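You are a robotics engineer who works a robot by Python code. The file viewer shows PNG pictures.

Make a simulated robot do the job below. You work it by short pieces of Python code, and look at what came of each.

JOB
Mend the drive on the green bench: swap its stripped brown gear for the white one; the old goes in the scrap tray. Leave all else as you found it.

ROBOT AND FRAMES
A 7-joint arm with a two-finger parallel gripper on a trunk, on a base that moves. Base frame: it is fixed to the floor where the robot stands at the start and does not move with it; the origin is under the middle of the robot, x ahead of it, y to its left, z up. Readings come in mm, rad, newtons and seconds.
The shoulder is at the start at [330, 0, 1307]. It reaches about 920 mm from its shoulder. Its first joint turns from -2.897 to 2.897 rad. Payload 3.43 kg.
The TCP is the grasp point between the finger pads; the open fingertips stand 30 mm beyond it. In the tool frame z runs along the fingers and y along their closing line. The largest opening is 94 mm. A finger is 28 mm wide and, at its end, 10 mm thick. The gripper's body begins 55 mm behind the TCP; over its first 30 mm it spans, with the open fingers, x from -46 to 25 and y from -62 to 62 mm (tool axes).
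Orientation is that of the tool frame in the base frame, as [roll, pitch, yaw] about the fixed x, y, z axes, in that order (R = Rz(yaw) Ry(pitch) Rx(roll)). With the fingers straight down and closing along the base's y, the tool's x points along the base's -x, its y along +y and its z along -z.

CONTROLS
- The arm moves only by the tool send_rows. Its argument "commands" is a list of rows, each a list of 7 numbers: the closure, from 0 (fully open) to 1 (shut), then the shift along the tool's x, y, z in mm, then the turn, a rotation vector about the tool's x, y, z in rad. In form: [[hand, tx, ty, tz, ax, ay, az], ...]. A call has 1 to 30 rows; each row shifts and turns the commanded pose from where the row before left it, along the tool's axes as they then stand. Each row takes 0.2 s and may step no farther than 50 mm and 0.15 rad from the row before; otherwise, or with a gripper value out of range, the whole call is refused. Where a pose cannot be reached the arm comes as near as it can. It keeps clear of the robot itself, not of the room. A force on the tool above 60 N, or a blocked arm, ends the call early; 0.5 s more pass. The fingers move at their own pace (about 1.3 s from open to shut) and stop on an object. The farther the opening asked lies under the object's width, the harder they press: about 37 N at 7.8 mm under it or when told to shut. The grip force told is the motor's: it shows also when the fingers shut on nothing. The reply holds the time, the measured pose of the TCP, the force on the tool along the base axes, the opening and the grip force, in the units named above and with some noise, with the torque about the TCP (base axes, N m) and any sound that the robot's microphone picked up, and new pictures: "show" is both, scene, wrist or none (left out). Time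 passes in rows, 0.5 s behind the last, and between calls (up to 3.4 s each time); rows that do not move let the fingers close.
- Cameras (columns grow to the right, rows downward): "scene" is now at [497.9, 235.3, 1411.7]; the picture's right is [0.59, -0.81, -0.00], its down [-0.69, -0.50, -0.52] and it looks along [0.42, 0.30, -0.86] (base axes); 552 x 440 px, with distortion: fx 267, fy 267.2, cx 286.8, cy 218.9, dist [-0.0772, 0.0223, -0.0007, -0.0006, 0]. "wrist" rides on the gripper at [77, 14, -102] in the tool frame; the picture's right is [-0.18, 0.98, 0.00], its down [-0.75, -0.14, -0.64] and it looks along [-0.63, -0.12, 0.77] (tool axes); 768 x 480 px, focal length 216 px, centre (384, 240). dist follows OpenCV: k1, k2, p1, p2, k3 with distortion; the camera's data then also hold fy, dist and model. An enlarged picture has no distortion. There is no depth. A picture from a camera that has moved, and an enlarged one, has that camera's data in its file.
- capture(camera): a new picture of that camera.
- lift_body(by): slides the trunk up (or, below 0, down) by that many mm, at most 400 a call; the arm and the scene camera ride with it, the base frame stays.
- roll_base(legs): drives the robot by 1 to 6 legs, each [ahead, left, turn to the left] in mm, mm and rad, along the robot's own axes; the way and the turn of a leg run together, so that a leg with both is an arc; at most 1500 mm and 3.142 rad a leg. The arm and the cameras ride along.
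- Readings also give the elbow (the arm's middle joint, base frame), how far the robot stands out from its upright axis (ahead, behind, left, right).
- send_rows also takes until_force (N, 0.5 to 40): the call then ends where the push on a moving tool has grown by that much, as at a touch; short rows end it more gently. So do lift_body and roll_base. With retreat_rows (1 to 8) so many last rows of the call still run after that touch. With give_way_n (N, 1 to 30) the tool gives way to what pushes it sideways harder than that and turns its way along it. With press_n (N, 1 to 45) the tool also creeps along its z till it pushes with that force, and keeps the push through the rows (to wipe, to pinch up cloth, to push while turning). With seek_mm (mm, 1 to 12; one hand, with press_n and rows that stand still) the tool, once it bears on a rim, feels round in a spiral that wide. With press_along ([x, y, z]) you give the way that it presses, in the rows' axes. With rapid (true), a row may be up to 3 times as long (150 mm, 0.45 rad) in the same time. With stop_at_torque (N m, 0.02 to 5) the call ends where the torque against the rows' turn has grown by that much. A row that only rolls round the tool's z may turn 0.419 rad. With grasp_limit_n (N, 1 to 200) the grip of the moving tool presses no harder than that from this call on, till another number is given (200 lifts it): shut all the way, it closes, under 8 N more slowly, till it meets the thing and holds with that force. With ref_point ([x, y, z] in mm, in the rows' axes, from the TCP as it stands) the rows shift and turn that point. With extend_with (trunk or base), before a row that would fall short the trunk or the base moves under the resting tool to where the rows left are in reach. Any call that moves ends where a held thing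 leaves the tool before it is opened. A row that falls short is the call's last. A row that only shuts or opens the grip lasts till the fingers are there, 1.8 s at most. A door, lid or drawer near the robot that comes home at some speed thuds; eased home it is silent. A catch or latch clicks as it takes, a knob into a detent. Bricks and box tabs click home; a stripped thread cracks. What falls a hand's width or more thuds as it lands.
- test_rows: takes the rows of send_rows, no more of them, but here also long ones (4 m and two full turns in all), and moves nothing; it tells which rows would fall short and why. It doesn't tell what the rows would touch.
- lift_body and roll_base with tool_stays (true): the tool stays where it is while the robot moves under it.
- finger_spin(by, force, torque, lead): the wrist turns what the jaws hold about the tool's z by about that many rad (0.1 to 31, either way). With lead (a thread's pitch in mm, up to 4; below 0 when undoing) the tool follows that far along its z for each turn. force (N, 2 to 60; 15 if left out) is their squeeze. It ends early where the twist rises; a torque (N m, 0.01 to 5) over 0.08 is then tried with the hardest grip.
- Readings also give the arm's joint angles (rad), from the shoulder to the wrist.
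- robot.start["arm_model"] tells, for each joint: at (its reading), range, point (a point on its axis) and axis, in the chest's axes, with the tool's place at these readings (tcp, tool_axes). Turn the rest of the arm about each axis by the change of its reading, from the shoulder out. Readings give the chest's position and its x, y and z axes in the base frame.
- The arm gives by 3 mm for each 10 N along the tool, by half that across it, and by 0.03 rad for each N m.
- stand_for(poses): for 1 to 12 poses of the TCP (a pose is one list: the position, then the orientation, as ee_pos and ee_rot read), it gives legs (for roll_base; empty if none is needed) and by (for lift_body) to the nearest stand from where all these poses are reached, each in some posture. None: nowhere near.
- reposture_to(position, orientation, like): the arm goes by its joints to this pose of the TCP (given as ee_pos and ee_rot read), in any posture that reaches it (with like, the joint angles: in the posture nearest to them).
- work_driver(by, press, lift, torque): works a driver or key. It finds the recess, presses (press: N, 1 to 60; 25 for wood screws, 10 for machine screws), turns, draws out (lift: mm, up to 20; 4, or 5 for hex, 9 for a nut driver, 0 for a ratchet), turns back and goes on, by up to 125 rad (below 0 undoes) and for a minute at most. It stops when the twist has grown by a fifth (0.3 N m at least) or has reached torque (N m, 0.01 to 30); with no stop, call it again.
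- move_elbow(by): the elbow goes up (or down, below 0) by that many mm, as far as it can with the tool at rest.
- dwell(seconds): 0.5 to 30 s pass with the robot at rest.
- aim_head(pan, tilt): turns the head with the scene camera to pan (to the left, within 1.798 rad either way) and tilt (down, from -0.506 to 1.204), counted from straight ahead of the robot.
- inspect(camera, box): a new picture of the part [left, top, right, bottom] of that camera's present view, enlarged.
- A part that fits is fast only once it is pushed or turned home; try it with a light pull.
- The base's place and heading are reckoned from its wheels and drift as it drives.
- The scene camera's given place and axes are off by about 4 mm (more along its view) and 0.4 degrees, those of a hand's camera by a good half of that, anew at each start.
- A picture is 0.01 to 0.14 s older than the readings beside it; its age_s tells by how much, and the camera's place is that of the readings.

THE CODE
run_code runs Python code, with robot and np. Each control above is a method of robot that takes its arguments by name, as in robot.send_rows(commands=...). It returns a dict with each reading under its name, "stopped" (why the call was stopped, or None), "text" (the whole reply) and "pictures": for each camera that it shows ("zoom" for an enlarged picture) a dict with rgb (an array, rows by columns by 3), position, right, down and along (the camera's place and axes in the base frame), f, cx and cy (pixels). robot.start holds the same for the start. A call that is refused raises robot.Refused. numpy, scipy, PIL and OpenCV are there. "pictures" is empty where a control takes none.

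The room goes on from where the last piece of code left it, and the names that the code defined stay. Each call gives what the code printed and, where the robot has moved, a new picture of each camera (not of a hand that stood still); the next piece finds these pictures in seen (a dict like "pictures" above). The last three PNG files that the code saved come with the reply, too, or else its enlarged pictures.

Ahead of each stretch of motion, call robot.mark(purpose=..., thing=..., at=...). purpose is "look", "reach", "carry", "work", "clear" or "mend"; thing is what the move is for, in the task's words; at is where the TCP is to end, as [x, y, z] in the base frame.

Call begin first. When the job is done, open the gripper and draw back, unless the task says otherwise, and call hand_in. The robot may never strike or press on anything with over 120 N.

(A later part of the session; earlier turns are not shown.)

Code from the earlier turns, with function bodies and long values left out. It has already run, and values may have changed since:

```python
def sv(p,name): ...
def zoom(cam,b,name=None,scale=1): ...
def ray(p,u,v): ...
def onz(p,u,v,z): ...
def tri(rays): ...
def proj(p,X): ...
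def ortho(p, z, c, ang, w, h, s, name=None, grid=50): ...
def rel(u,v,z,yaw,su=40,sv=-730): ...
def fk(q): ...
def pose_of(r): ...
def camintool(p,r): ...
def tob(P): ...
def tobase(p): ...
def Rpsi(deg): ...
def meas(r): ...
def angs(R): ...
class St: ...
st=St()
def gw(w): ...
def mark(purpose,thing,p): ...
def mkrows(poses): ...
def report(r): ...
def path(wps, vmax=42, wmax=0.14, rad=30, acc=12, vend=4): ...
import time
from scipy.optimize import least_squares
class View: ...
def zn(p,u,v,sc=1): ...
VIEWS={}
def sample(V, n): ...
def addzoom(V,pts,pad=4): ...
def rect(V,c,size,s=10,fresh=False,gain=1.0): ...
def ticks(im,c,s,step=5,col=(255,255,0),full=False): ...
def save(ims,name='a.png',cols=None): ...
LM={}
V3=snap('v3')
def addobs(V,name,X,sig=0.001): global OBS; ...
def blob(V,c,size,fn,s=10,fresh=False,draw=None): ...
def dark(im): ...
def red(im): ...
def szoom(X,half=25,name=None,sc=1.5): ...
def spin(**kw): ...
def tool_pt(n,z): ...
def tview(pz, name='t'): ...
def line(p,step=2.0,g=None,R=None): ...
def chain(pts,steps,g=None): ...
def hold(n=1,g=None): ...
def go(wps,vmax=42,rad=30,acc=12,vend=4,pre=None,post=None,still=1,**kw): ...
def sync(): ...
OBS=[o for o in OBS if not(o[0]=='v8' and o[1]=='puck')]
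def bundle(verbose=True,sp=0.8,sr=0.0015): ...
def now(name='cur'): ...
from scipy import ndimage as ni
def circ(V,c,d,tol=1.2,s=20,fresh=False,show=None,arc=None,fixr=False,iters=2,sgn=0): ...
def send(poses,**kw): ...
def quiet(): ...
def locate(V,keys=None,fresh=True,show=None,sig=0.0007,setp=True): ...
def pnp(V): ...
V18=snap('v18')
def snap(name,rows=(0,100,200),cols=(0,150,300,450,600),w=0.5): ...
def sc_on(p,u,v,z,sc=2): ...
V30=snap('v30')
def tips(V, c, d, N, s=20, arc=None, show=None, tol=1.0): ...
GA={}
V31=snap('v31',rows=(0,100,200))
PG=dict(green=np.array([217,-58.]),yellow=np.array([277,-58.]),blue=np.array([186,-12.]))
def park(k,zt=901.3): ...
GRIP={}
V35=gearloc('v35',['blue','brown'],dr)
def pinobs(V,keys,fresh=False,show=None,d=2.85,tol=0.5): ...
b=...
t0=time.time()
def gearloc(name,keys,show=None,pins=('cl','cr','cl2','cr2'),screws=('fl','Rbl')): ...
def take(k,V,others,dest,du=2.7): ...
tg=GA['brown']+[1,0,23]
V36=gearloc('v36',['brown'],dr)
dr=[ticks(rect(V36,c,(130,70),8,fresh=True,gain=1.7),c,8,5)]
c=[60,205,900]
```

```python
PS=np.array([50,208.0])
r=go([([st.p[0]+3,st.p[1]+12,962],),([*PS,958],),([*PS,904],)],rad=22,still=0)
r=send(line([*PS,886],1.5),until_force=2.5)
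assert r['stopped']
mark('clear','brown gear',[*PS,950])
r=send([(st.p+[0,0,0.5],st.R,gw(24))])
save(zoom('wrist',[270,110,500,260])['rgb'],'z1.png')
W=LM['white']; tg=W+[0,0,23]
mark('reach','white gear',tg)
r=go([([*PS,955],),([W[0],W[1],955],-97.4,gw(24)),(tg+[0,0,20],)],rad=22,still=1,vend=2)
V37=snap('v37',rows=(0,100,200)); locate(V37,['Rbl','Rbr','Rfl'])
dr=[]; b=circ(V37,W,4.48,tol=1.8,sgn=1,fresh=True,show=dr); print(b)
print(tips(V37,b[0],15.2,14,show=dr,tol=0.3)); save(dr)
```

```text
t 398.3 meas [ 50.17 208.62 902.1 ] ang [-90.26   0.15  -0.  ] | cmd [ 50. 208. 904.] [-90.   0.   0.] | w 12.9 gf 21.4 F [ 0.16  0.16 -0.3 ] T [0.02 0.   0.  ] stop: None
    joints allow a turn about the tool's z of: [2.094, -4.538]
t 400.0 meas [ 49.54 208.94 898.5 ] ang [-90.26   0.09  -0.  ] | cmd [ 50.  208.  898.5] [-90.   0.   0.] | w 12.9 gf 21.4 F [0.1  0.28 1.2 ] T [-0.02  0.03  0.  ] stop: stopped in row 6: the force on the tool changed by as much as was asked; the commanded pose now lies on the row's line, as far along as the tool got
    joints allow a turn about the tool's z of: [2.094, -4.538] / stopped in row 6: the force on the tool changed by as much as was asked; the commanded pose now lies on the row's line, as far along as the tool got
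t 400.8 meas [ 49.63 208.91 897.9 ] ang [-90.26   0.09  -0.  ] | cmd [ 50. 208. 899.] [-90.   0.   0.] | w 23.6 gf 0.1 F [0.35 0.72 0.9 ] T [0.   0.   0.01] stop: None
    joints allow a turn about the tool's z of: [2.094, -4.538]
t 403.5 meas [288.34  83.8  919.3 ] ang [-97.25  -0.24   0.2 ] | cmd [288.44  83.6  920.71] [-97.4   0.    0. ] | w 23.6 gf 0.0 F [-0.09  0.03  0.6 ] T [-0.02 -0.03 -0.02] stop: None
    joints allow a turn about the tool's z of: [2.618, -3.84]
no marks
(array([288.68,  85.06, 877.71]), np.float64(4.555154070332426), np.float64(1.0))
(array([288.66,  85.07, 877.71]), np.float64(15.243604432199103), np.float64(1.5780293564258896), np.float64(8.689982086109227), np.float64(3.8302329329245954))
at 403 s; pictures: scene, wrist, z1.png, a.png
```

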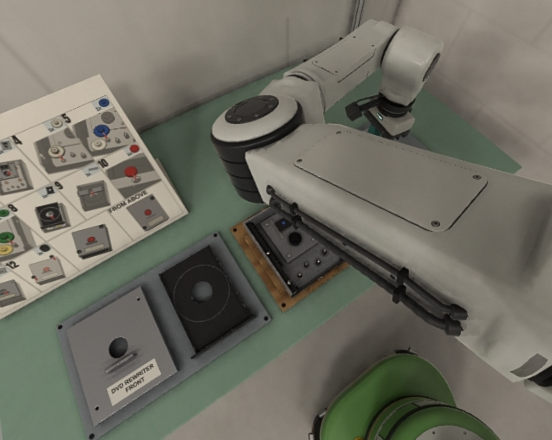

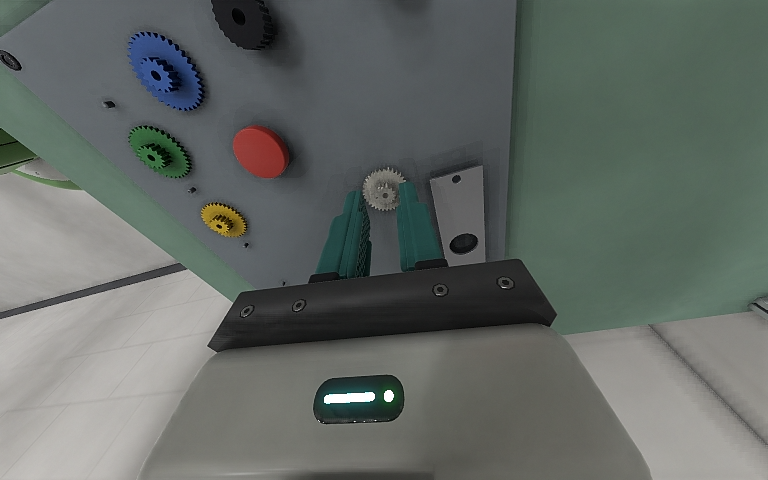

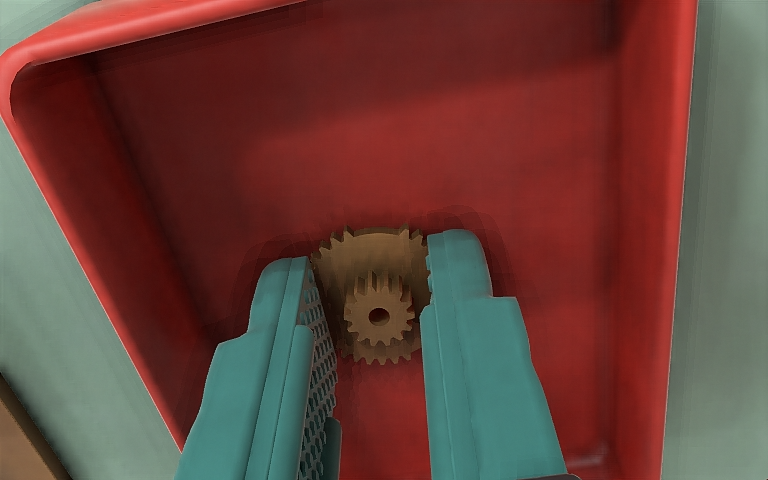

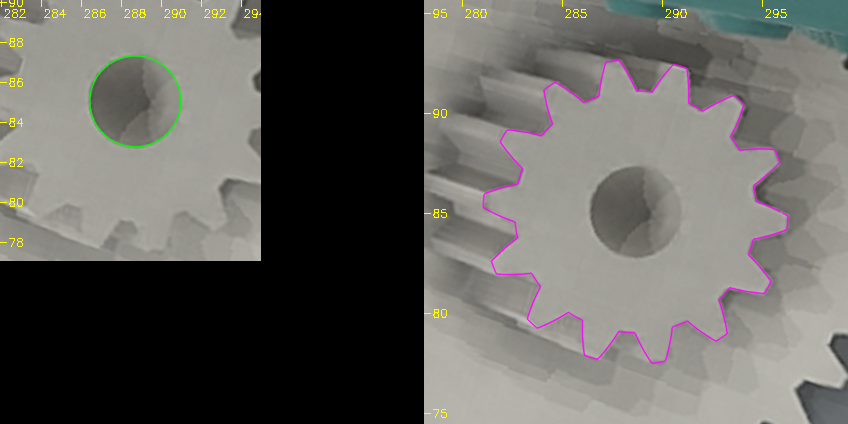

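```python
st.p=V37.tool()[0].copy()
tg=np.array([b[0][0],b[0][1],877.7+23.3])
r=send(chain([tg+[0,0,5],tg],[4,1.3]),until_force=3)
if r['stopped']: r=send([(st.p+[0,0,0.8],st.R,st.g)])
r=send(hold(1,1.0),grasp_limit_n=25)
assert 11.5<r['width']<14.5
def inhand(z,d=4.5,show=None,g=(0,0),tol=1.5):
    pz=zoom('wrist',[322,165,446,243]); T=tview(pz)
    b=circ(T,[g[0],g[1],-z],d,tol=tol,sgn=1,show=show); return b,T
dr=[]; hb,T=inhand(23.0,show=dr); print(hb)
tg=LM['p_brown'].copy(); tg[2]=880.0+34+5
mark('carry','white gear',[tg[0],tg[1],903.7])
r=go([(st.p+[0,0,56],st.R),([tg[0],tg[1],962],-90),(tg,)],rad=20,still=2,vend=2)
hb,T=inhand(23.0,show=dr); print(hb)
V38=gearloc('v38',[],screws=('fl','Rbl','Lfr','bl'))
save(dr); save(zoom('wrist',[310,140,460,240])['rgb'],'z1.png')
```

```text
t 405.4 meas [288.2   85.23 901.1 ] ang [-97.25  -0.25   0.09] | cmd [288.68  85.06 901.  ] [-97.4   0.    0. ] | w 23.6 gf 0.1 F [-0.   -0.32 -0.1 ] T [ 0.01 -0.01  0.01] stop: None
    joints allow a turn about the tool's z of: [2.618, -3.84]
t 406.6 meas [287.72  85.08 901.  ] ang [-97.42  -0.06   0.24] | cmd [288.68  85.06 901.  ] [-97.4   0.    0. ] | w 12.1 gf 21.0 F [0.67 0.72 0.9 ] T [ 0.06 -0.    0.03] stop: None
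    mean force: [-0.08, -0.19, 0.84] / joints allow a turn about the tool's z of: [2.618, -3.84]
(array([ -0.3 ,  -0.31, -23.  ]), np.float64(3.1434026311454155), np.float64(0.5583333333333333))
t 410.1 meas [-32.67 -60.36 919.1 ] ang [-90.03   0.09  -0.  ] | cmd [-31.02 -60.75 919.  ] [-90.   0.   0.] | w 12.1 gf 20.6 F [-0.01 -0.63 -0.3 ] T [0.04 0.05 0.  ] stop: None
    mean force: [0.02, 0.35, -0.31] / joints allow a turn about the tool's z of: [0.524, -4.189]
(array([ -0.25,  -0.32, -23.  ]), np.float64(3.139441580093617), np.float64(0.5))
v38 ['fl', 'Rbl', 'Lfr', 'bl'] true [-32.06 -60.51 919.14] true-cmd [-1.04  0.24  0.14] dr [-0.03 -0.06  0.02] res [ 1.13  1.43  0.59  0.48 -0.46 -1.18 -0.73 -0.18]
v38 ['fl', 'Rbl', 'Lfr', 'bl', 'cl', 'cr', 'cl2', 'cr2'] true [-31.99 -60.34 919.62] true-cmd [-0.97  0.41  0.62] dr [-0.13 -0.08 -0.02] res [ 1.04 -0.28  0.78 -0.85 -0.19 -1.3  -2.86 -2.76  3.    0.62  0.32  0.63  0.65  3.95 -1.31  2.24]
at 410 s; pictures: scene, wrist, a.png, z1.png
```

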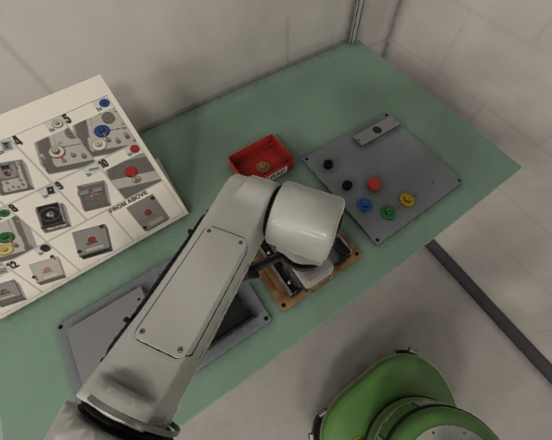

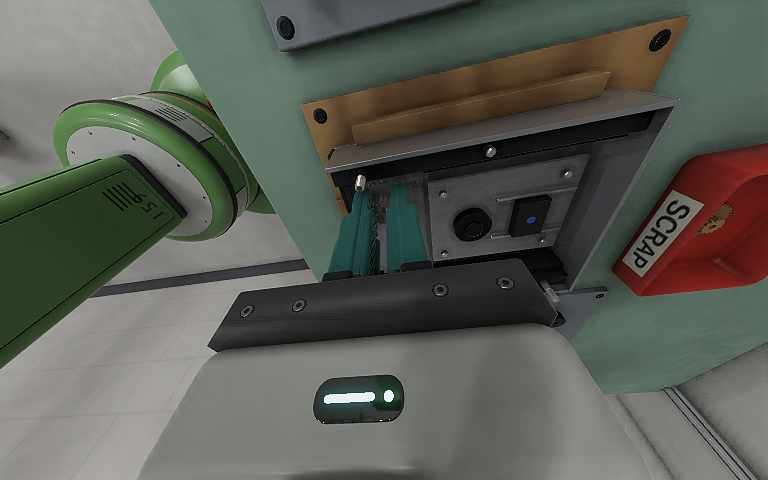

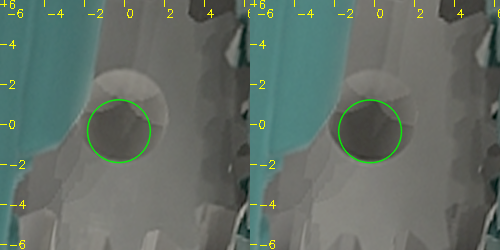

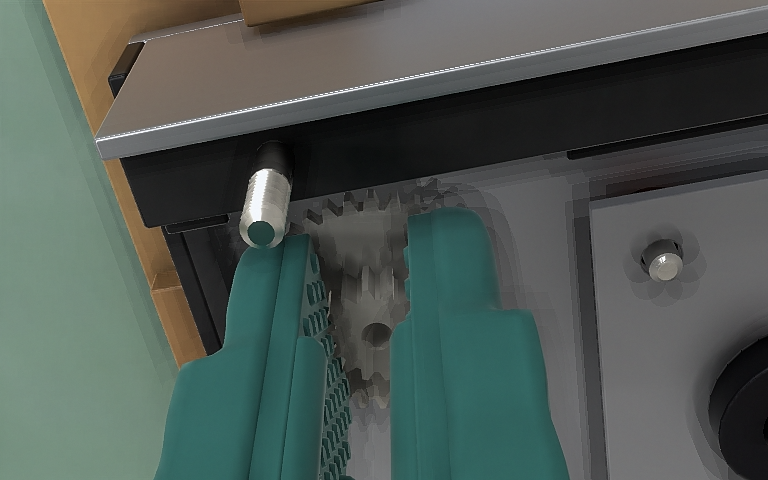

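```python
OBS=[o for o in OBS if not(o[0]=='park_blue' and o[1]=='fr')]
bundle(verbose=False,sp=0.6)
for k in ['p_brown','p_blue','p_yellow','p_green','g_brown','g_blue','g_yellow','g_green','cl','stud','stud2']: print(k,LM[k])
for k in GA: GA[k]=LM['g_'+k].copy()
def holeT(T,z,g,show=None):
    return circ(T,[g[0],g[1],-z],4.5,tol=0.35,fixr=True,show=show)
dr=[]; hb=holeT(T,23,(-0.1,0.45),dr); print('white in hand',hb)
Vb=VIEWS['grip_brown']; Tb=tview(Vb.z); zb=Vb.tool()[0][2]-GA['brown'][2]
gb=Vb.tool()[0]; hb2=holeT(Tb,zb,(0,0.2),dr); print('brown in hand',hb2,zb,'grip',gb)
print('now',V38.tool()[0]); save(dr)
```

```text
cam t [  77.19   14.99 -101.98] +- [0.38 0.22 0.86] rot deg [ 0.22 -0.21 -0.16] k 1.0001 fx 13.51 dl 0.94 rms 0.54 fing [-0.52 -0.29 -0.65  0.5   0.2  -0.33 -0.29 -0.02  0.27  0.16]
p_brown [-30.88 -60.75 879.57]
p_blue [ -8.15 -51.3  881.99]
p_yellow [ 14.47 -60.58 885.95]
p_green [ 37.03 -50.98 889.52]
g_brown [-31.03 -60.89 879.36]
g_blue [ -8.28 -51.37 882.88]
g_yellow [ 14.37 -60.73 886.54]
g_green [ 37.02 -51.1  890.19]
cl [-27.1  -16.88 883.53]
stud [ 66.71  65.98 918.75]
stud2 [-61.16 -66.8  918.89]
white in hand (array([ -0.12,   0.29, -23.  ]), np.float64(4.500931847784256), np.float64(0.8333333333333334))
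brown in hand (array([ -0.08,   0.51, -24.08]), np.float64(4.501429084904774), np.float64(0.9166666666666666)) 24.084986426449177 grip [-31.46 -61.02 903.44]
now [-31.94 -60.23 919.39]
at 410 s; pictures: a.png
```

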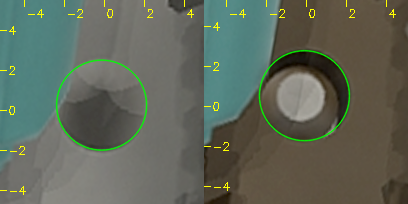

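```python
st.p=V38.tool()[0].copy()
xy=[-31.74,-60.95]
mark('carry','white gear',[*xy,903.2])
r=send(chain([[*xy,916.5],[*xy,910],[*xy,900.5]],[1.5,0.8,1.5]),until_force=4)
V39=gearloc('v39',[],screws=('fl','Rbl','Lfr','bl'))
dr=[]; pz=zoom('wrist',[322,165,446,243]); T=tview(pz); print(holeT(T,23.8,(-0.1,0.8),dr)); save(dr); save(pz['rgb'],'z1.png')
```

```text
t 414.3 meas [-31.23 -61.7  903.1 ] ang [-90.03   0.09  -0.  ] | cmd [-31.74 -60.95 903.1 ] [-90.   0.   0.] | w 12.1 gf 20.9 F [ 0.49 -1.33  1.4 ] T [-0.01  0.03  0.02] stop: stopped in row 18: the force on the tool changed by as much as was asked; the commanded pose now lies on the row's line, as far along as the tool got
    joints allow a turn about the tool's z of: [0.698, -4.189] / stopped in row 18: the force on the tool changed by as much as was asked; the commanded pose now lies on the row's line, as far along as the tool got
v39 ['fl', 'Rbl', 'bl'] true [-31.51 -61.21 902.69] true-cmd [ 0.23 -0.26 -0.41] dr [-0.02  0.05  0.02] res [ 0.2   0.51 -0.65 -0.07  0.12 -0.41]
no v39 cr (array([ 34.25, -16.03, 883.36]), np.float64(2.9195876016306124), np.float64(0.6083333333333333))
v39 ['fl', 'Rbl', 'bl', 'cl', 'cl2', 'cr2'] true [-31.53 -61.06 902.84] true-cmd [ 0.21 -0.11 -0.26] dr [-0.1   0.02  0.  ] res [-0.62  0.45 -0.78  0.1  -0.5  -0.66  2.03 -0.14  0.39  0.31 -0.38  0.22]
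(array([  0.01,   0.76, -23.8 ]), np.float64(4.501189963787435), np.float64(0.9))
at 414 s; pictures: scene, wrist, a.png, z1.png
```

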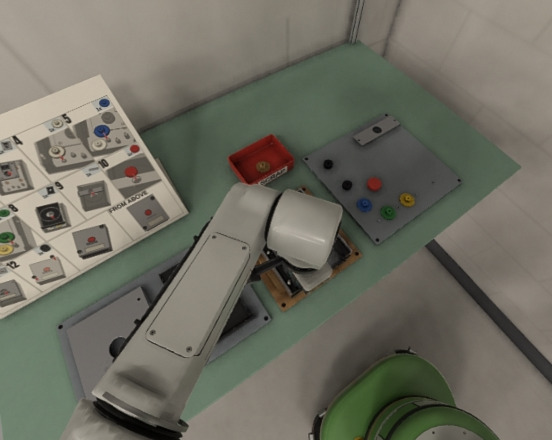

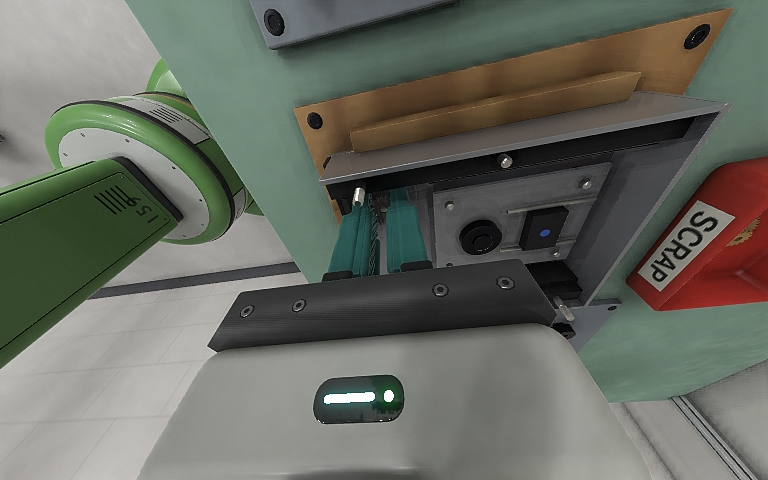

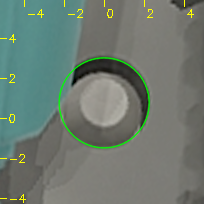

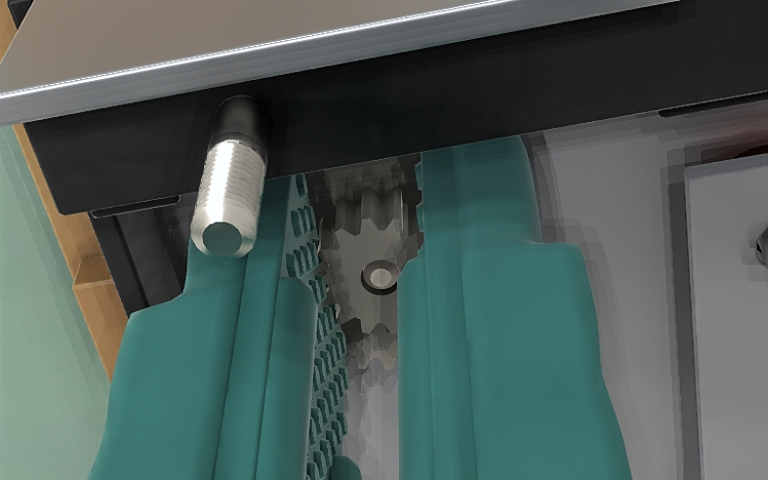

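```python
def over_parked(k,c,du=2.7,first=None):
    tg=np.array([c[0]+du,c[1],877.2+24.2])
    mark('reach',k+' gear',tg)
    r=go([([st.p[0],st.p[1],957],),([tg[0],tg[1],955],-90,gw(24)),(tg+[0,0,18],)],rad=20,still=1,vend=2)
    V=snap('over_'+k,rows=(0,100,200)); locate(V,['Rbl','Rbr','Rfl'])
    dr=[]; b=circ(V,[c[0],c[1],877.2],4.5,tol=2.2,sgn=1,fresh=True,show=dr); print(b)
    t=tips(V,b[0],15.2,14,show=dr,tol=0.6); print(t); save(dr)
    return V,t[0]
st.p=V39.tool()[0].copy()
mark('clear','white gear',[st.p[0],st.p[1],950])
r=send([(st.p+[0,0,0.4],st.R,gw(22))])
save(zoom('wrist',[322,165,446,243])['rgb'],'z1.png')
Vo,cb=over_parked('blue',[183.3,-12.2])
sz6=szoom([0,-50,880],37,'z0.png',2)
```

```text
t 415.1 meas [-30.32 -62.44 903.8 ] ang [-90.03   0.09  -0.  ] | cmd [-31.53 -61.06 903.24] [-90.   0.   0.] | w 22.0 gf 0.1 F [-0.64 -1.26  0.3 ] T [0.01 0.03 0.02] stop: None
    joints allow a turn about the tool's z of: [0.698, -4.189]
t 417.7 meas [185.57 -14.44 920.2 ] ang [-90.03  -0.03  -0.11] | cmd [186.  -12.2 919.4] [-90.   0.   0.] | w 24.2 gf 0.0 F [-0.18  0.7   0.5 ] T [0.01 0.02 0.01] stop: None
    joints allow a turn about the tool's z of: [3.142, -3.491]
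over_blue ['Rbl', 'Rfl'] true [186.2  -13.95 920.62] true-cmd [ 0.2  -1.75  1.22] dr [ 0.01  0.   -0.04] res [ 0.07  0.27 -0.14 -0.23]
(array([183.68, -12.33, 877.2 ]), np.float64(4.541533861833826), np.float64(1.0))
(array([183.65, -12.32, 877.2 ]), np.float64(15.315292714871562), np.float64(1.585559814167514), np.float64(16.37108741750181), np.float64(3.643657133497033))
at 418 s; pictures: scene, wrist, z1.png, a.png, z0.png
```

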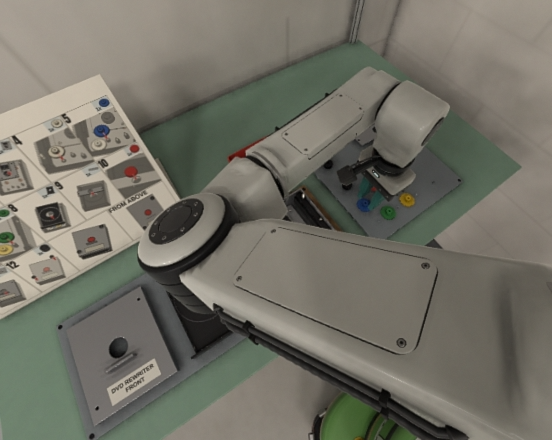

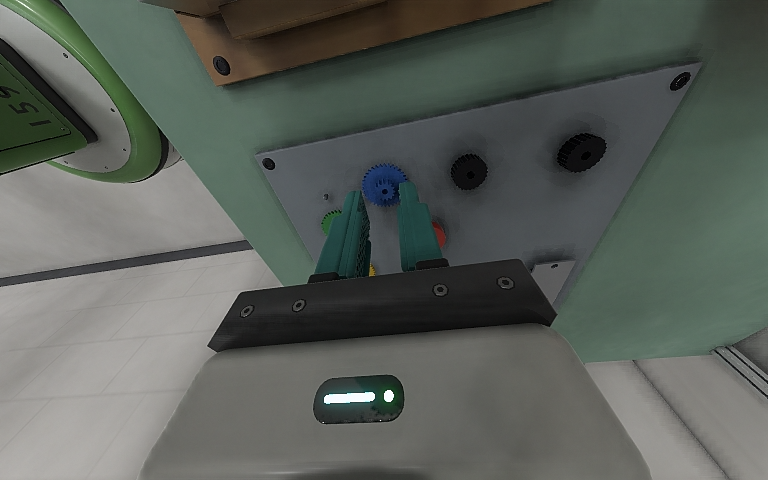

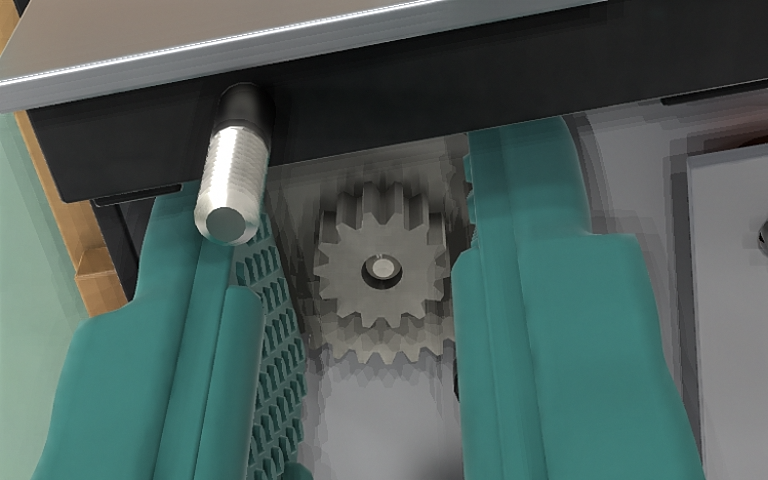

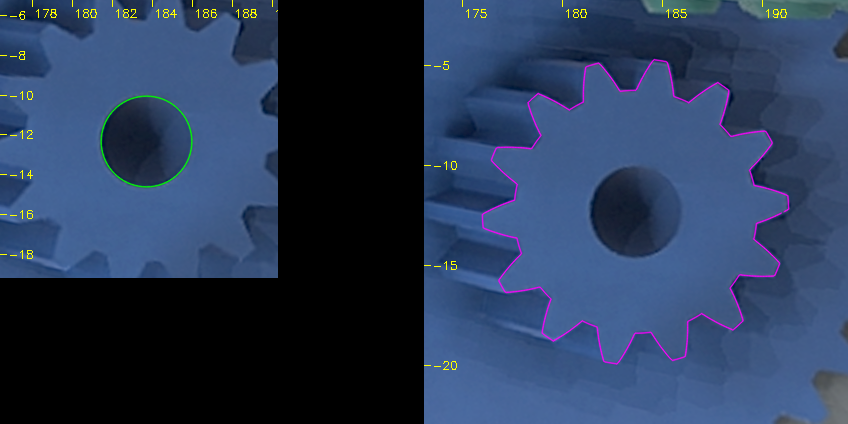

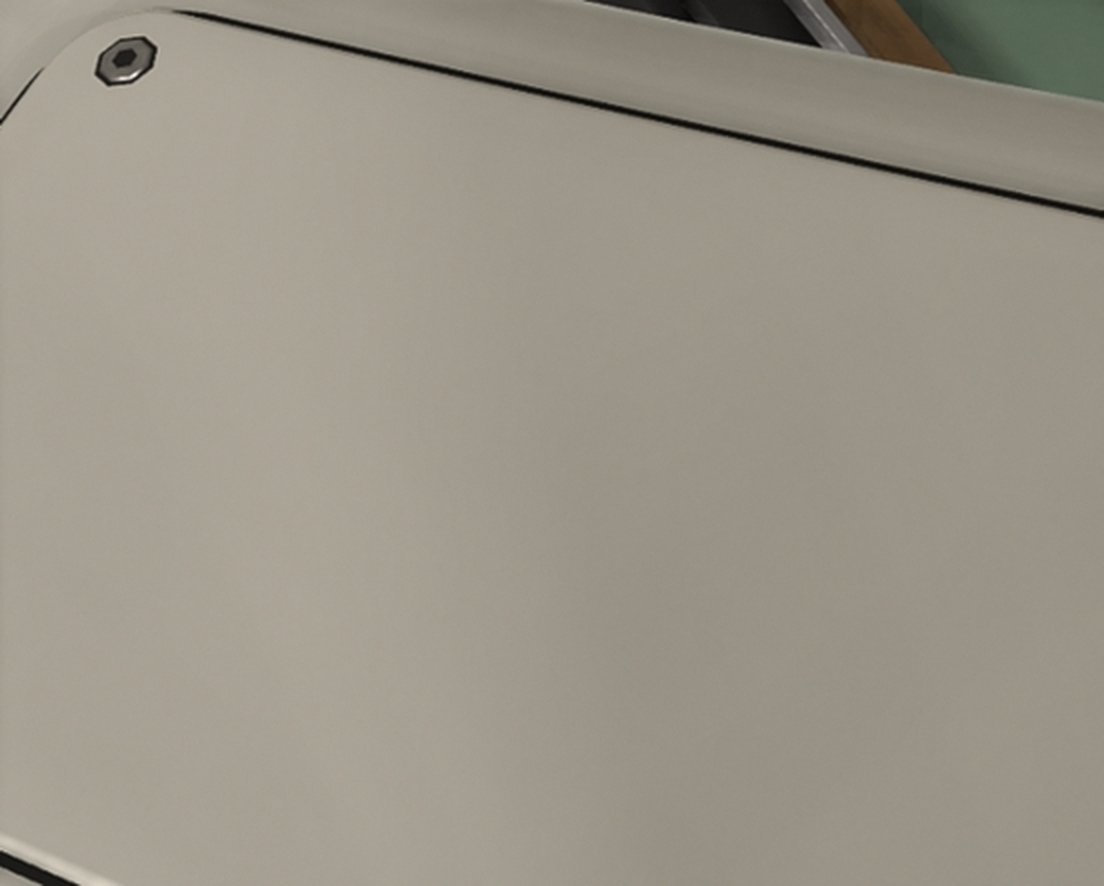

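```python
import re
def wheel_inhand(zs,g,show=None):
    T=tview(zs); c=np.array([g[0],g[1],-31.4]); s=16; size=44; N=34
    im=rect(T,c,size,s); H,W=im.shape[:2]
    f=np.sqrt(ni.gaussian_filter(im.astype(float),(1.2,1.2,0))+1)
    gx=np.stack([ni.sobel(f[...,k],1) for k in range(3)],-1);gy=np.stack([ni.sobel(f[...,k],0) for k in range(3)],-1)
    G=np.sqrt((gx**2+gy**2).sum(2)); G=np.minimum(G,np.percentile(G,95)); G=ni.gaussian_filter(G,1.3)
    an=np.radians(np.r_[np.arange(232,308,0.4),np.arange(72,98,0.2)])
    def pts(q):
        ph=np.abs(((an*N/(2*np.pi)-q[3])%1)-0.5)*2
        r=q[2]-1.7*np.clip((ph-0.2)/0.5,0,1)
        return (q[0]+r*np.cos(an))*s+W/2-0.5,H/2-0.5-(q[1]+r*np.sin(an))*s
    def sc(q):
        x,y=pts(q); return -ni.map_coordinates(G,[y,x],order=1).mean()
    from scipy.optimize import minimize
    cand=sorted(((sc([a,b,R_,p]),[a,b,R_,p]) for a in (-0.3,0,0.3) for b in np.linspace(-0.9,0.9,7) for R_ in (17.6,17.8,18.0) for p in np.arange(0,1,0.1)),key=lambda t:t[0])[:5]
    best=min((minimize(sc,q,method='Nelder-Mead',options=dict(xatol=0.003,fatol=1e-6,initial_simplex=np.vstack([q,np.array(q)+np.diag([.1,.1,.1,.04])]))) for _,q in cand),key=lambda r:r.fun); q=best.x
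    if show is not None:
        o=(255*(im/255.)**0.6).astype(np.uint8); x,y=pts(q)
        for a,b in zip(x,y): o[int(round(b)),int(round(a))]=(255,0,255)
        show.append(ticks(o,c,s,5)[:,W//6:-W//6])
    return c[:2]+q[:2],2*q[2],-best.fun
def hole_inhand(zs,g,show=None,z=23.9):
    T=tview(zs); best=None
    for dv in np.arange(-1.5,1.51,0.5):
        b=circ(T,[g[0],g[1]+dv,-z],4.5,tol=0.35,fixr=True)
        if b is not None and (best is None or b[2]>best[2]): best=b
    if show is not None: circ(T,best[0],4.5,tol=0.2,fixr=True,show=show)
    return best
def pick_parked(k,V,c,du=2.7):
    st.p=V.tool()[0].copy()
    tg=np.array([c[0]-0.2+du,c[1],901.4])
    r=send(chain([tg+[0,0,5],tg],[4,1.3]),until_force=3)
    if r['stopped']: r=send([(st.p+[0,0,0.8],st.R,st.g)])
    r=send(hold(1,1.0),grasp_limit_n=25)
    assert 11.5<r['width']<14.5
    tg=LM['p_'+k]+[du,0,0]; tg[2]=GA[k][2]+24+10.3+5.5
    mark('carry',k+' gear',[tg[0],tg[1],GA[k][2]+24])
    r=go([(st.p+[0,0,56],st.R),([tg[0],tg[1],962],-90),(tg,)],rad=20,still=2,vend=2)
    assert 11.5<r['width']<14.5
def compare(k,Vg,others):
    pz=zoom('wrist',[322,160,446,238]); dr=[];d2=[]
    h0=hole_inhand(Vg.z,(0,-2.7),d2); h1=hole_inhand([pz],(0,-2.7),d2)
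    w0=wheel_inhand(Vg.z,h0[0][:2],dr); w1=wheel_inhand([pz],h1[0][:2],dr)
    print('at removal: hole',h0,'wheel',w0,'grip',Vg.tool()[0]); print('now: hole',h1,'wheel',w1)
    save(dr+d2)
    V=gearloc('above_'+k,others,screws=('fl','Rbl','Lfr','bl'))
    return V,h0,h1,w0,w1
pick_parked('blue',Vo,cb)
Va,h0,h1,w0,w1=compare('blue',VIEWS['grip_blue'],['brown'])
save(zoom('wrist',[300,110,470,240])['rgb'],'z1.png')
```

```text
t 420.1 meas [185.67 -10.46 901.  ] ang [-90.03   0.09  -0.  ] | cmd [186.15 -12.32 901.4 ] [-90.   0.   0.] | w 24.2 gf 0.2 F [0.06 0.19 2.  ] T [0.03 0.02 0.  ] stop: stopped in row 8: the force on the tool changed by as much as was asked; the commanded pose now lies on the row's line, as far along as the tool got
    joints allow a turn about the tool's z of: [3.142, -3.665] / stopped in row 8: the force on the tool changed by as much as was asked; the commanded pose now lies on the row's line, as far along as the tool got
t 420.6 meas [185.87 -12.33 901.4 ] ang [-90.03  -0.03   0.  ] | cmd [186.15 -12.32 902.2 ] [-90.   0.   0.] | w 24.2 gf 0.0 F [ 0.35  0.09 -0.5 ] T [-0.01 -0.01 -0.01] stop: None
    joints allow a turn about the tool's z of: [3.142, -3.665]
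t 422.2 meas [185.84 -11.79 901.7 ] ang [-90.03  -0.03  -0.11] | cmd [186.15 -12.32 902.2 ] [-90.   0.   0.] | w 12.7 gf 21.2 F [0.04 0.73 2.  ] T [-0.01  0.03 -0.01] stop: None
    mean force: [-0.1, 0.09, 0.43] / joints allow a turn about the tool's z of: [3.142, -3.665]
t 424.9 meas [ -6.17 -49.37 922.6 ] ang [-90.03  -0.03  -0.11] | cmd [ -5.45 -51.3  922.68] [-90.   0.   0.] | w 12.7 gf 22.5 F [-0.51 -0.56  0.2 ] T [-0.01  0.   -0.01] stop: None
    mean force: [-0.21, -0.14, -0.21] / joints allow a turn about the tool's z of: [0.873, -4.014]
at removal: hole (array([  0.03,  -2.41, -23.9 ]), np.float64(4.503106090662496), np.float64(0.9583333333333334)) wheel (array([ 0.04, -2.16]), np.float64(35.55305788257322), np.float64(3.287521394835031)) grip [ -5.61 -50.91 906.62]
now: hole (array([ -0.1 ,  -2.73, -23.9 ]), np.float64(4.503277707186538), np.float64(0.9583333333333334)) wheel (array([-0.04, -2.48]), np.float64(35.393975875831615), np.float64(2.960896604859543))
skip Rbl (array([151.3 , 167.57, 867.54]), np.float64(9.598089489545055), np.float64(0.5916666666666667))
above_blue ['g_brown', 'fl'] true [ -6.61 -50.16 922.46] true-cmd [-1.16  1.13 -0.22] dr [-0.03  0.02  0.09] res [ 2.22 -1.71 -1.88  1.38]
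above_blue ['g_brown', 'fl', 'cl', 'cr', 'cl2', 'cr2'] true [ -6.68 -50.26 922.49] true-cmd [-1.22  1.03 -0.19] dr [-0.09 -0.14  0.08] res [ 3.38 -2.33 -1.47 -0.06  1.65  1.43  1.22  3.68 -5.58 -6.01  1.89  5.63]
at 425 s; pictures: scene, wrist, a.png, z1.png
```

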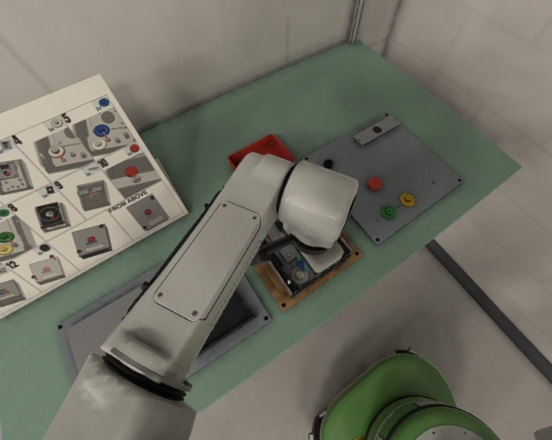

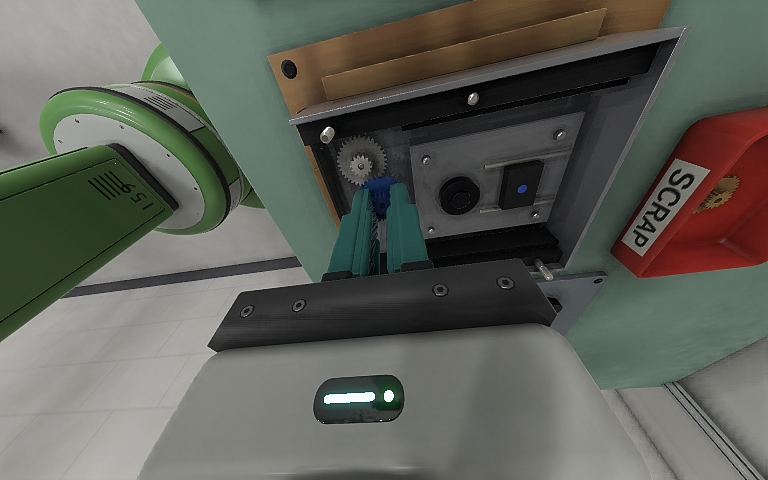

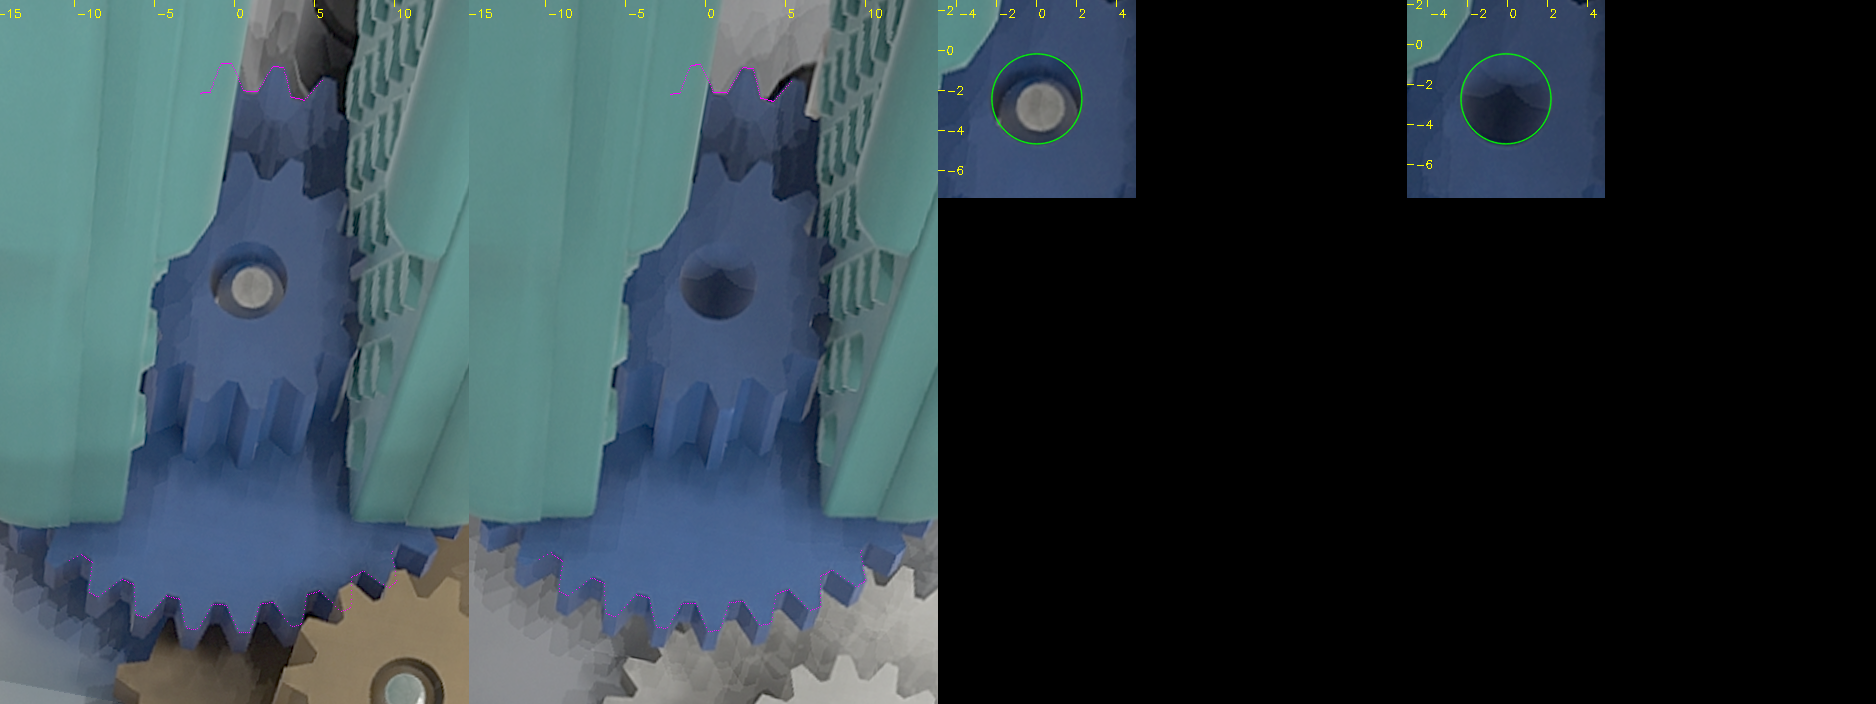

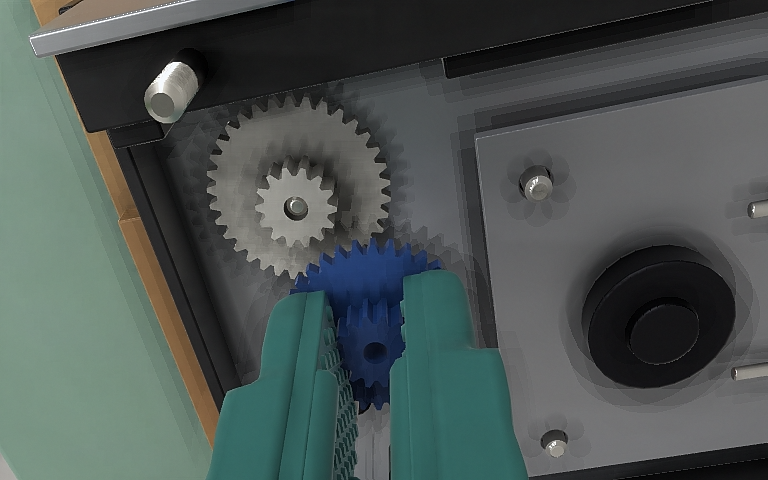

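```python
def pnp(V):
    O=[o for o in OBS if o[0]==V.name and o[1] in LM]
    if not O: print('no marks'); return V.tool()[0]
    def res(x):
        V.dp=x[:3];V.dr=x[3:]/100
        return np.r_[np.concatenate([(V.n(LM[o[1]])[0]-o[2])/o[3] for o in O]),x[:3]/1.0,x[3:]/100/0.0012]
    s=least_squares(res,np.zeros(6),loss='soft_l1',f_scale=1.5); s=least_squares(res,s.x,loss='cauchy',f_scale=1.5); e=res(s.x)
    print(V.name,[o[1] for o in O],'true',V.tool()[0],'true-cmd',V.tool()[0]-getattr(V,'cmd',V.p),'dr',np.degrees(V.dr),'res',e[:-6].round(1)); return V.tool()[0]
pnp(Va)
def fit_gear(k,V,xy):
    st.p=V.tool()[0].copy(); zs=GA[k][2]+24
    mark('carry',k+' gear',[*xy,zs])
    r=send(chain([[*xy,zs+13],[*xy,zs+7],[*xy,zs-2.7]],[1.5,0.8,1.5]),until_force=4)
    V=gearloc('seat_'+k,[],screws=('fl','Rbl','Lfr','bl')); print('seat z wanted',zs)
    pz=zoom('wrist',[322,160,446,238]); dr=[]; hole_inhand([pz],(0,-2.7),dr); save(dr); save(pz['rgb'],'z1.png')
    return V
Vs=fit_gear('blue',Va,[-5.7,-51.3])
```

```text
above_blue ['g_brown', 'fl', 'cl', 'cr', 'cl2', 'cr2'] true [ -6.52 -50.27 923.09] true-cmd [-1.06  1.02  0.41] dr [-0.01 -0.01  0.  ] res [  3.   -5.   -0.5   0.3   0.   -1.7   0.6   0.6 -10.4 -10.3  -0.3   1.4]
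t 427.4 meas [ -3.94 -51.2  916.1 ] ang [-90.03  -0.03  -0.11] | cmd [ -5.7 -51.3 916.1] [-90.   0.   0.] | w 12.7 gf 21.8 F [ 0.41 -0.67  1.2 ] T [ 0.    0.01 -0.01] stop: stopped in row 10: the force on the tool changed by as much as was asked; the commanded pose now lies on the row's line, as far along as the tool got
    joints allow a turn about the tool's z of: [0.873, -4.014] / stopped in row 10: the force on the tool changed by as much as was asked; the commanded pose now lies on the row's line, as far along as the tool got
seat_blue ['fl', 'Rbl'] true [ -4.75 -51.43 915.65] true-cmd [ 0.95 -0.13 -0.45] dr [-0.    0.   -0.04] res [ 0.1 -0.1 -0.1  0.1]
seat_blue ['fl', 'Rbl', 'cl', 'cr', 'cl2', 'cr2'] true [ -4.78 -51.24 915.82] true-cmd [ 0.92  0.06 -0.28] dr [-0.03  0.04 -0.04] res [-0.5  1.2 -1.2  0.5  2.4 -3.6 -0.1 -1.3  2.  -0.2 -0.4  0.1]
seat z wanted 906.8807237344543
at 427 s; pictures: scene, wrist, a.png, z1.png
```

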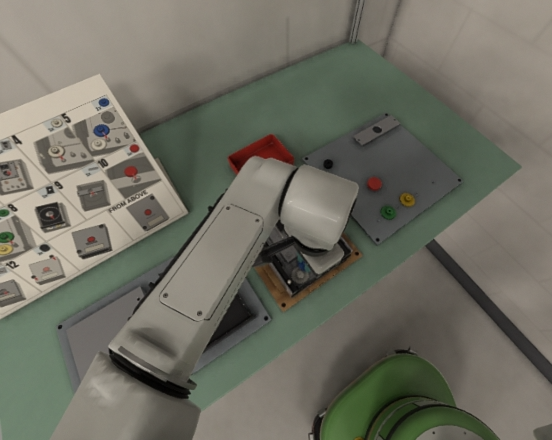

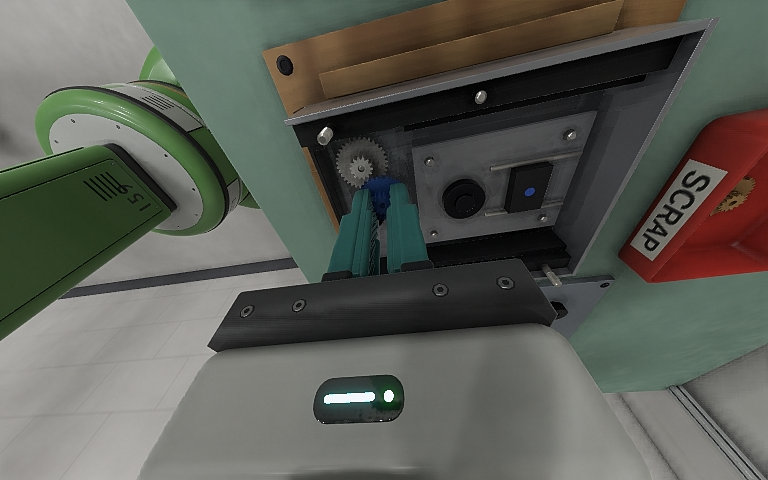

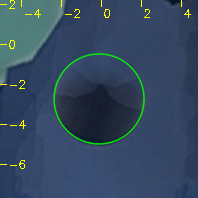

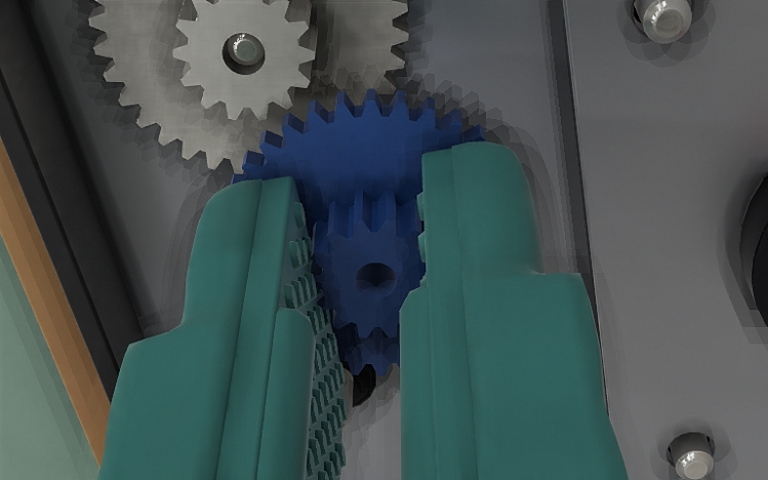

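```python
def refit_gear(k,V,xy):
    st.p=V.tool()[0].copy(); zs=GA[k][2]+24; z0=st.p[2]
    mark('carry',k+' gear',[*xy,zs])
    r=send(chain([[*xy,z0+0.1],[*xy,zs+5],[*xy,zs-2.7]],[0.6,0.7,1.3]),until_force=4.5)
    V=gearloc('seat2_'+k,[],screws=('fl','Rbl','Lfr','bl')); print('seat z wanted',zs)
    pz=zoom('wrist',[322,160,446,238]); dr=[]; print(hole_inhand([pz],(0,-2.7),dr)); save(dr); save(pz['rgb'],'z1.png')
    return V
Vs=refit_gear('blue',Vs,[-5.75,-51.3])
```

```text
t 430.7 meas [ -5.56 -51.59 907.2 ] ang [-90.03  -0.03  -0.11] | cmd [ -5.75 -51.3  907.2 ] [-90.   0.   0.] | w 12.7 gf 21.8 F [ 1.25 -1.28  2.6 ] T [-0.06 -0.01  0.  ] stop: stopped in row 14: the force on the tool changed by as much as was asked; the commanded pose now lies on the row's line, as far along as the tool got
    joints allow a turn about the tool's z of: [1.047, -4.189] / stopped in row 14: the force on the tool changed by as much as was asked; the commanded pose now lies on the row's line, as far along as the tool got
seat2_blue ['fl', 'Rbl'] true [ -5.5  -51.48 907.31] true-cmd [ 0.25 -0.18  0.11] dr [ 0.01 -0.01 -0.04] res [ 0.  -0.1 -0.1  0.2]
seat2_blue ['fl', 'Rbl', 'cl', 'cr', 'cl2', 'cr2'] true [ -5.48 -51.32 907.5 ] true-cmd [ 0.27 -0.02  0.3 ] dr [-0.02  0.04 -0.03] res [-0.1  0.4 -1.2  0.6  0.1  2.7 -0.1 -1.5  1.7 -0.8 -0.2 -0.2]
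seat z wanted 906.8807237344543
(array([ -0.07,  -2.76, -23.9 ]), np.float64(4.499517686753202), np.float64(0.95))
at 431 s; pictures: scene, wrist, a.png, z1.png
```

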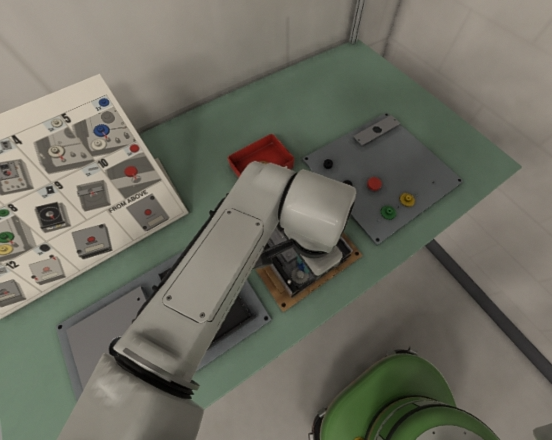

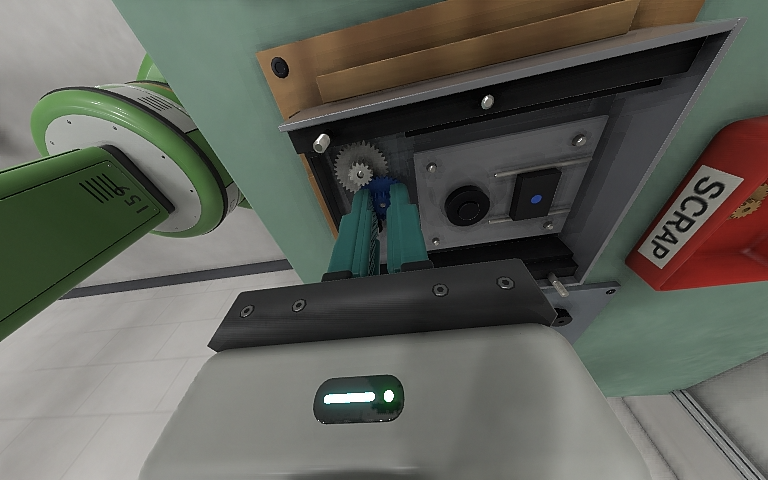

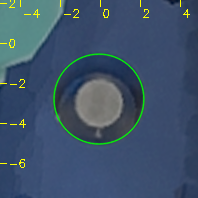

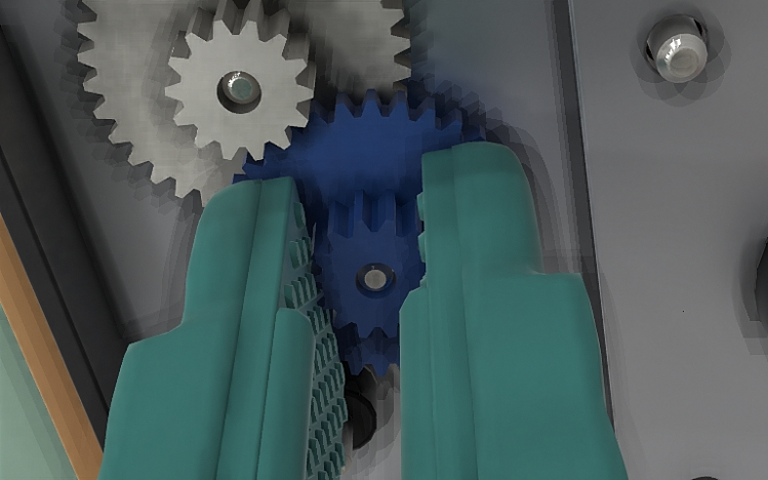

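```python
st.p=Vs.tool()[0].copy()
mark('clear','blue gear',[st.p[0],st.p[1],950])
r=send([(st.p+[0,0,0.5],st.R,gw(22))])
Vo,cb=over_parked('yellow',[274.6,-57.7])
```

```text
t 431.5 meas [ -7.56 -49.74 909.1 ] ang [-90.03  -0.03  -0.11] | cmd [ -5.48 -51.32 908.  ] [-90.   0.   0.] | w 21.6 gf 0.0 F [-0.41  0.04 -0.4 ] T [0.02 0.02 0.  ] stop: None
    joints allow a turn about the tool's z of: [1.047, -4.014]
t 434.4 meas [277.04 -57.8  918.8 ] ang [-90.03  -0.03   0.  ] | cmd [277.3 -57.7 919.4] [-90.   0.   0.] | w 23.7 gf 0.1 F [-0.38  0.45 -0.8 ] T [ 0.01 -0.    0.04] stop: None
    joints allow a turn about the tool's z of: [3.316, -3.142]
no marks
(array([274.48, -57.52, 877.2 ]), np.float64(4.533890993728601), np.float64(1.0))
(array([274.46, -57.52, 877.2 ]), np.float64(15.311213519840077), np.float64(1.5865799870661), np.float64(17.98727752862954), np.float64(4.581647959116866))
at 434 s; pictures: scene, wrist, a.png
```

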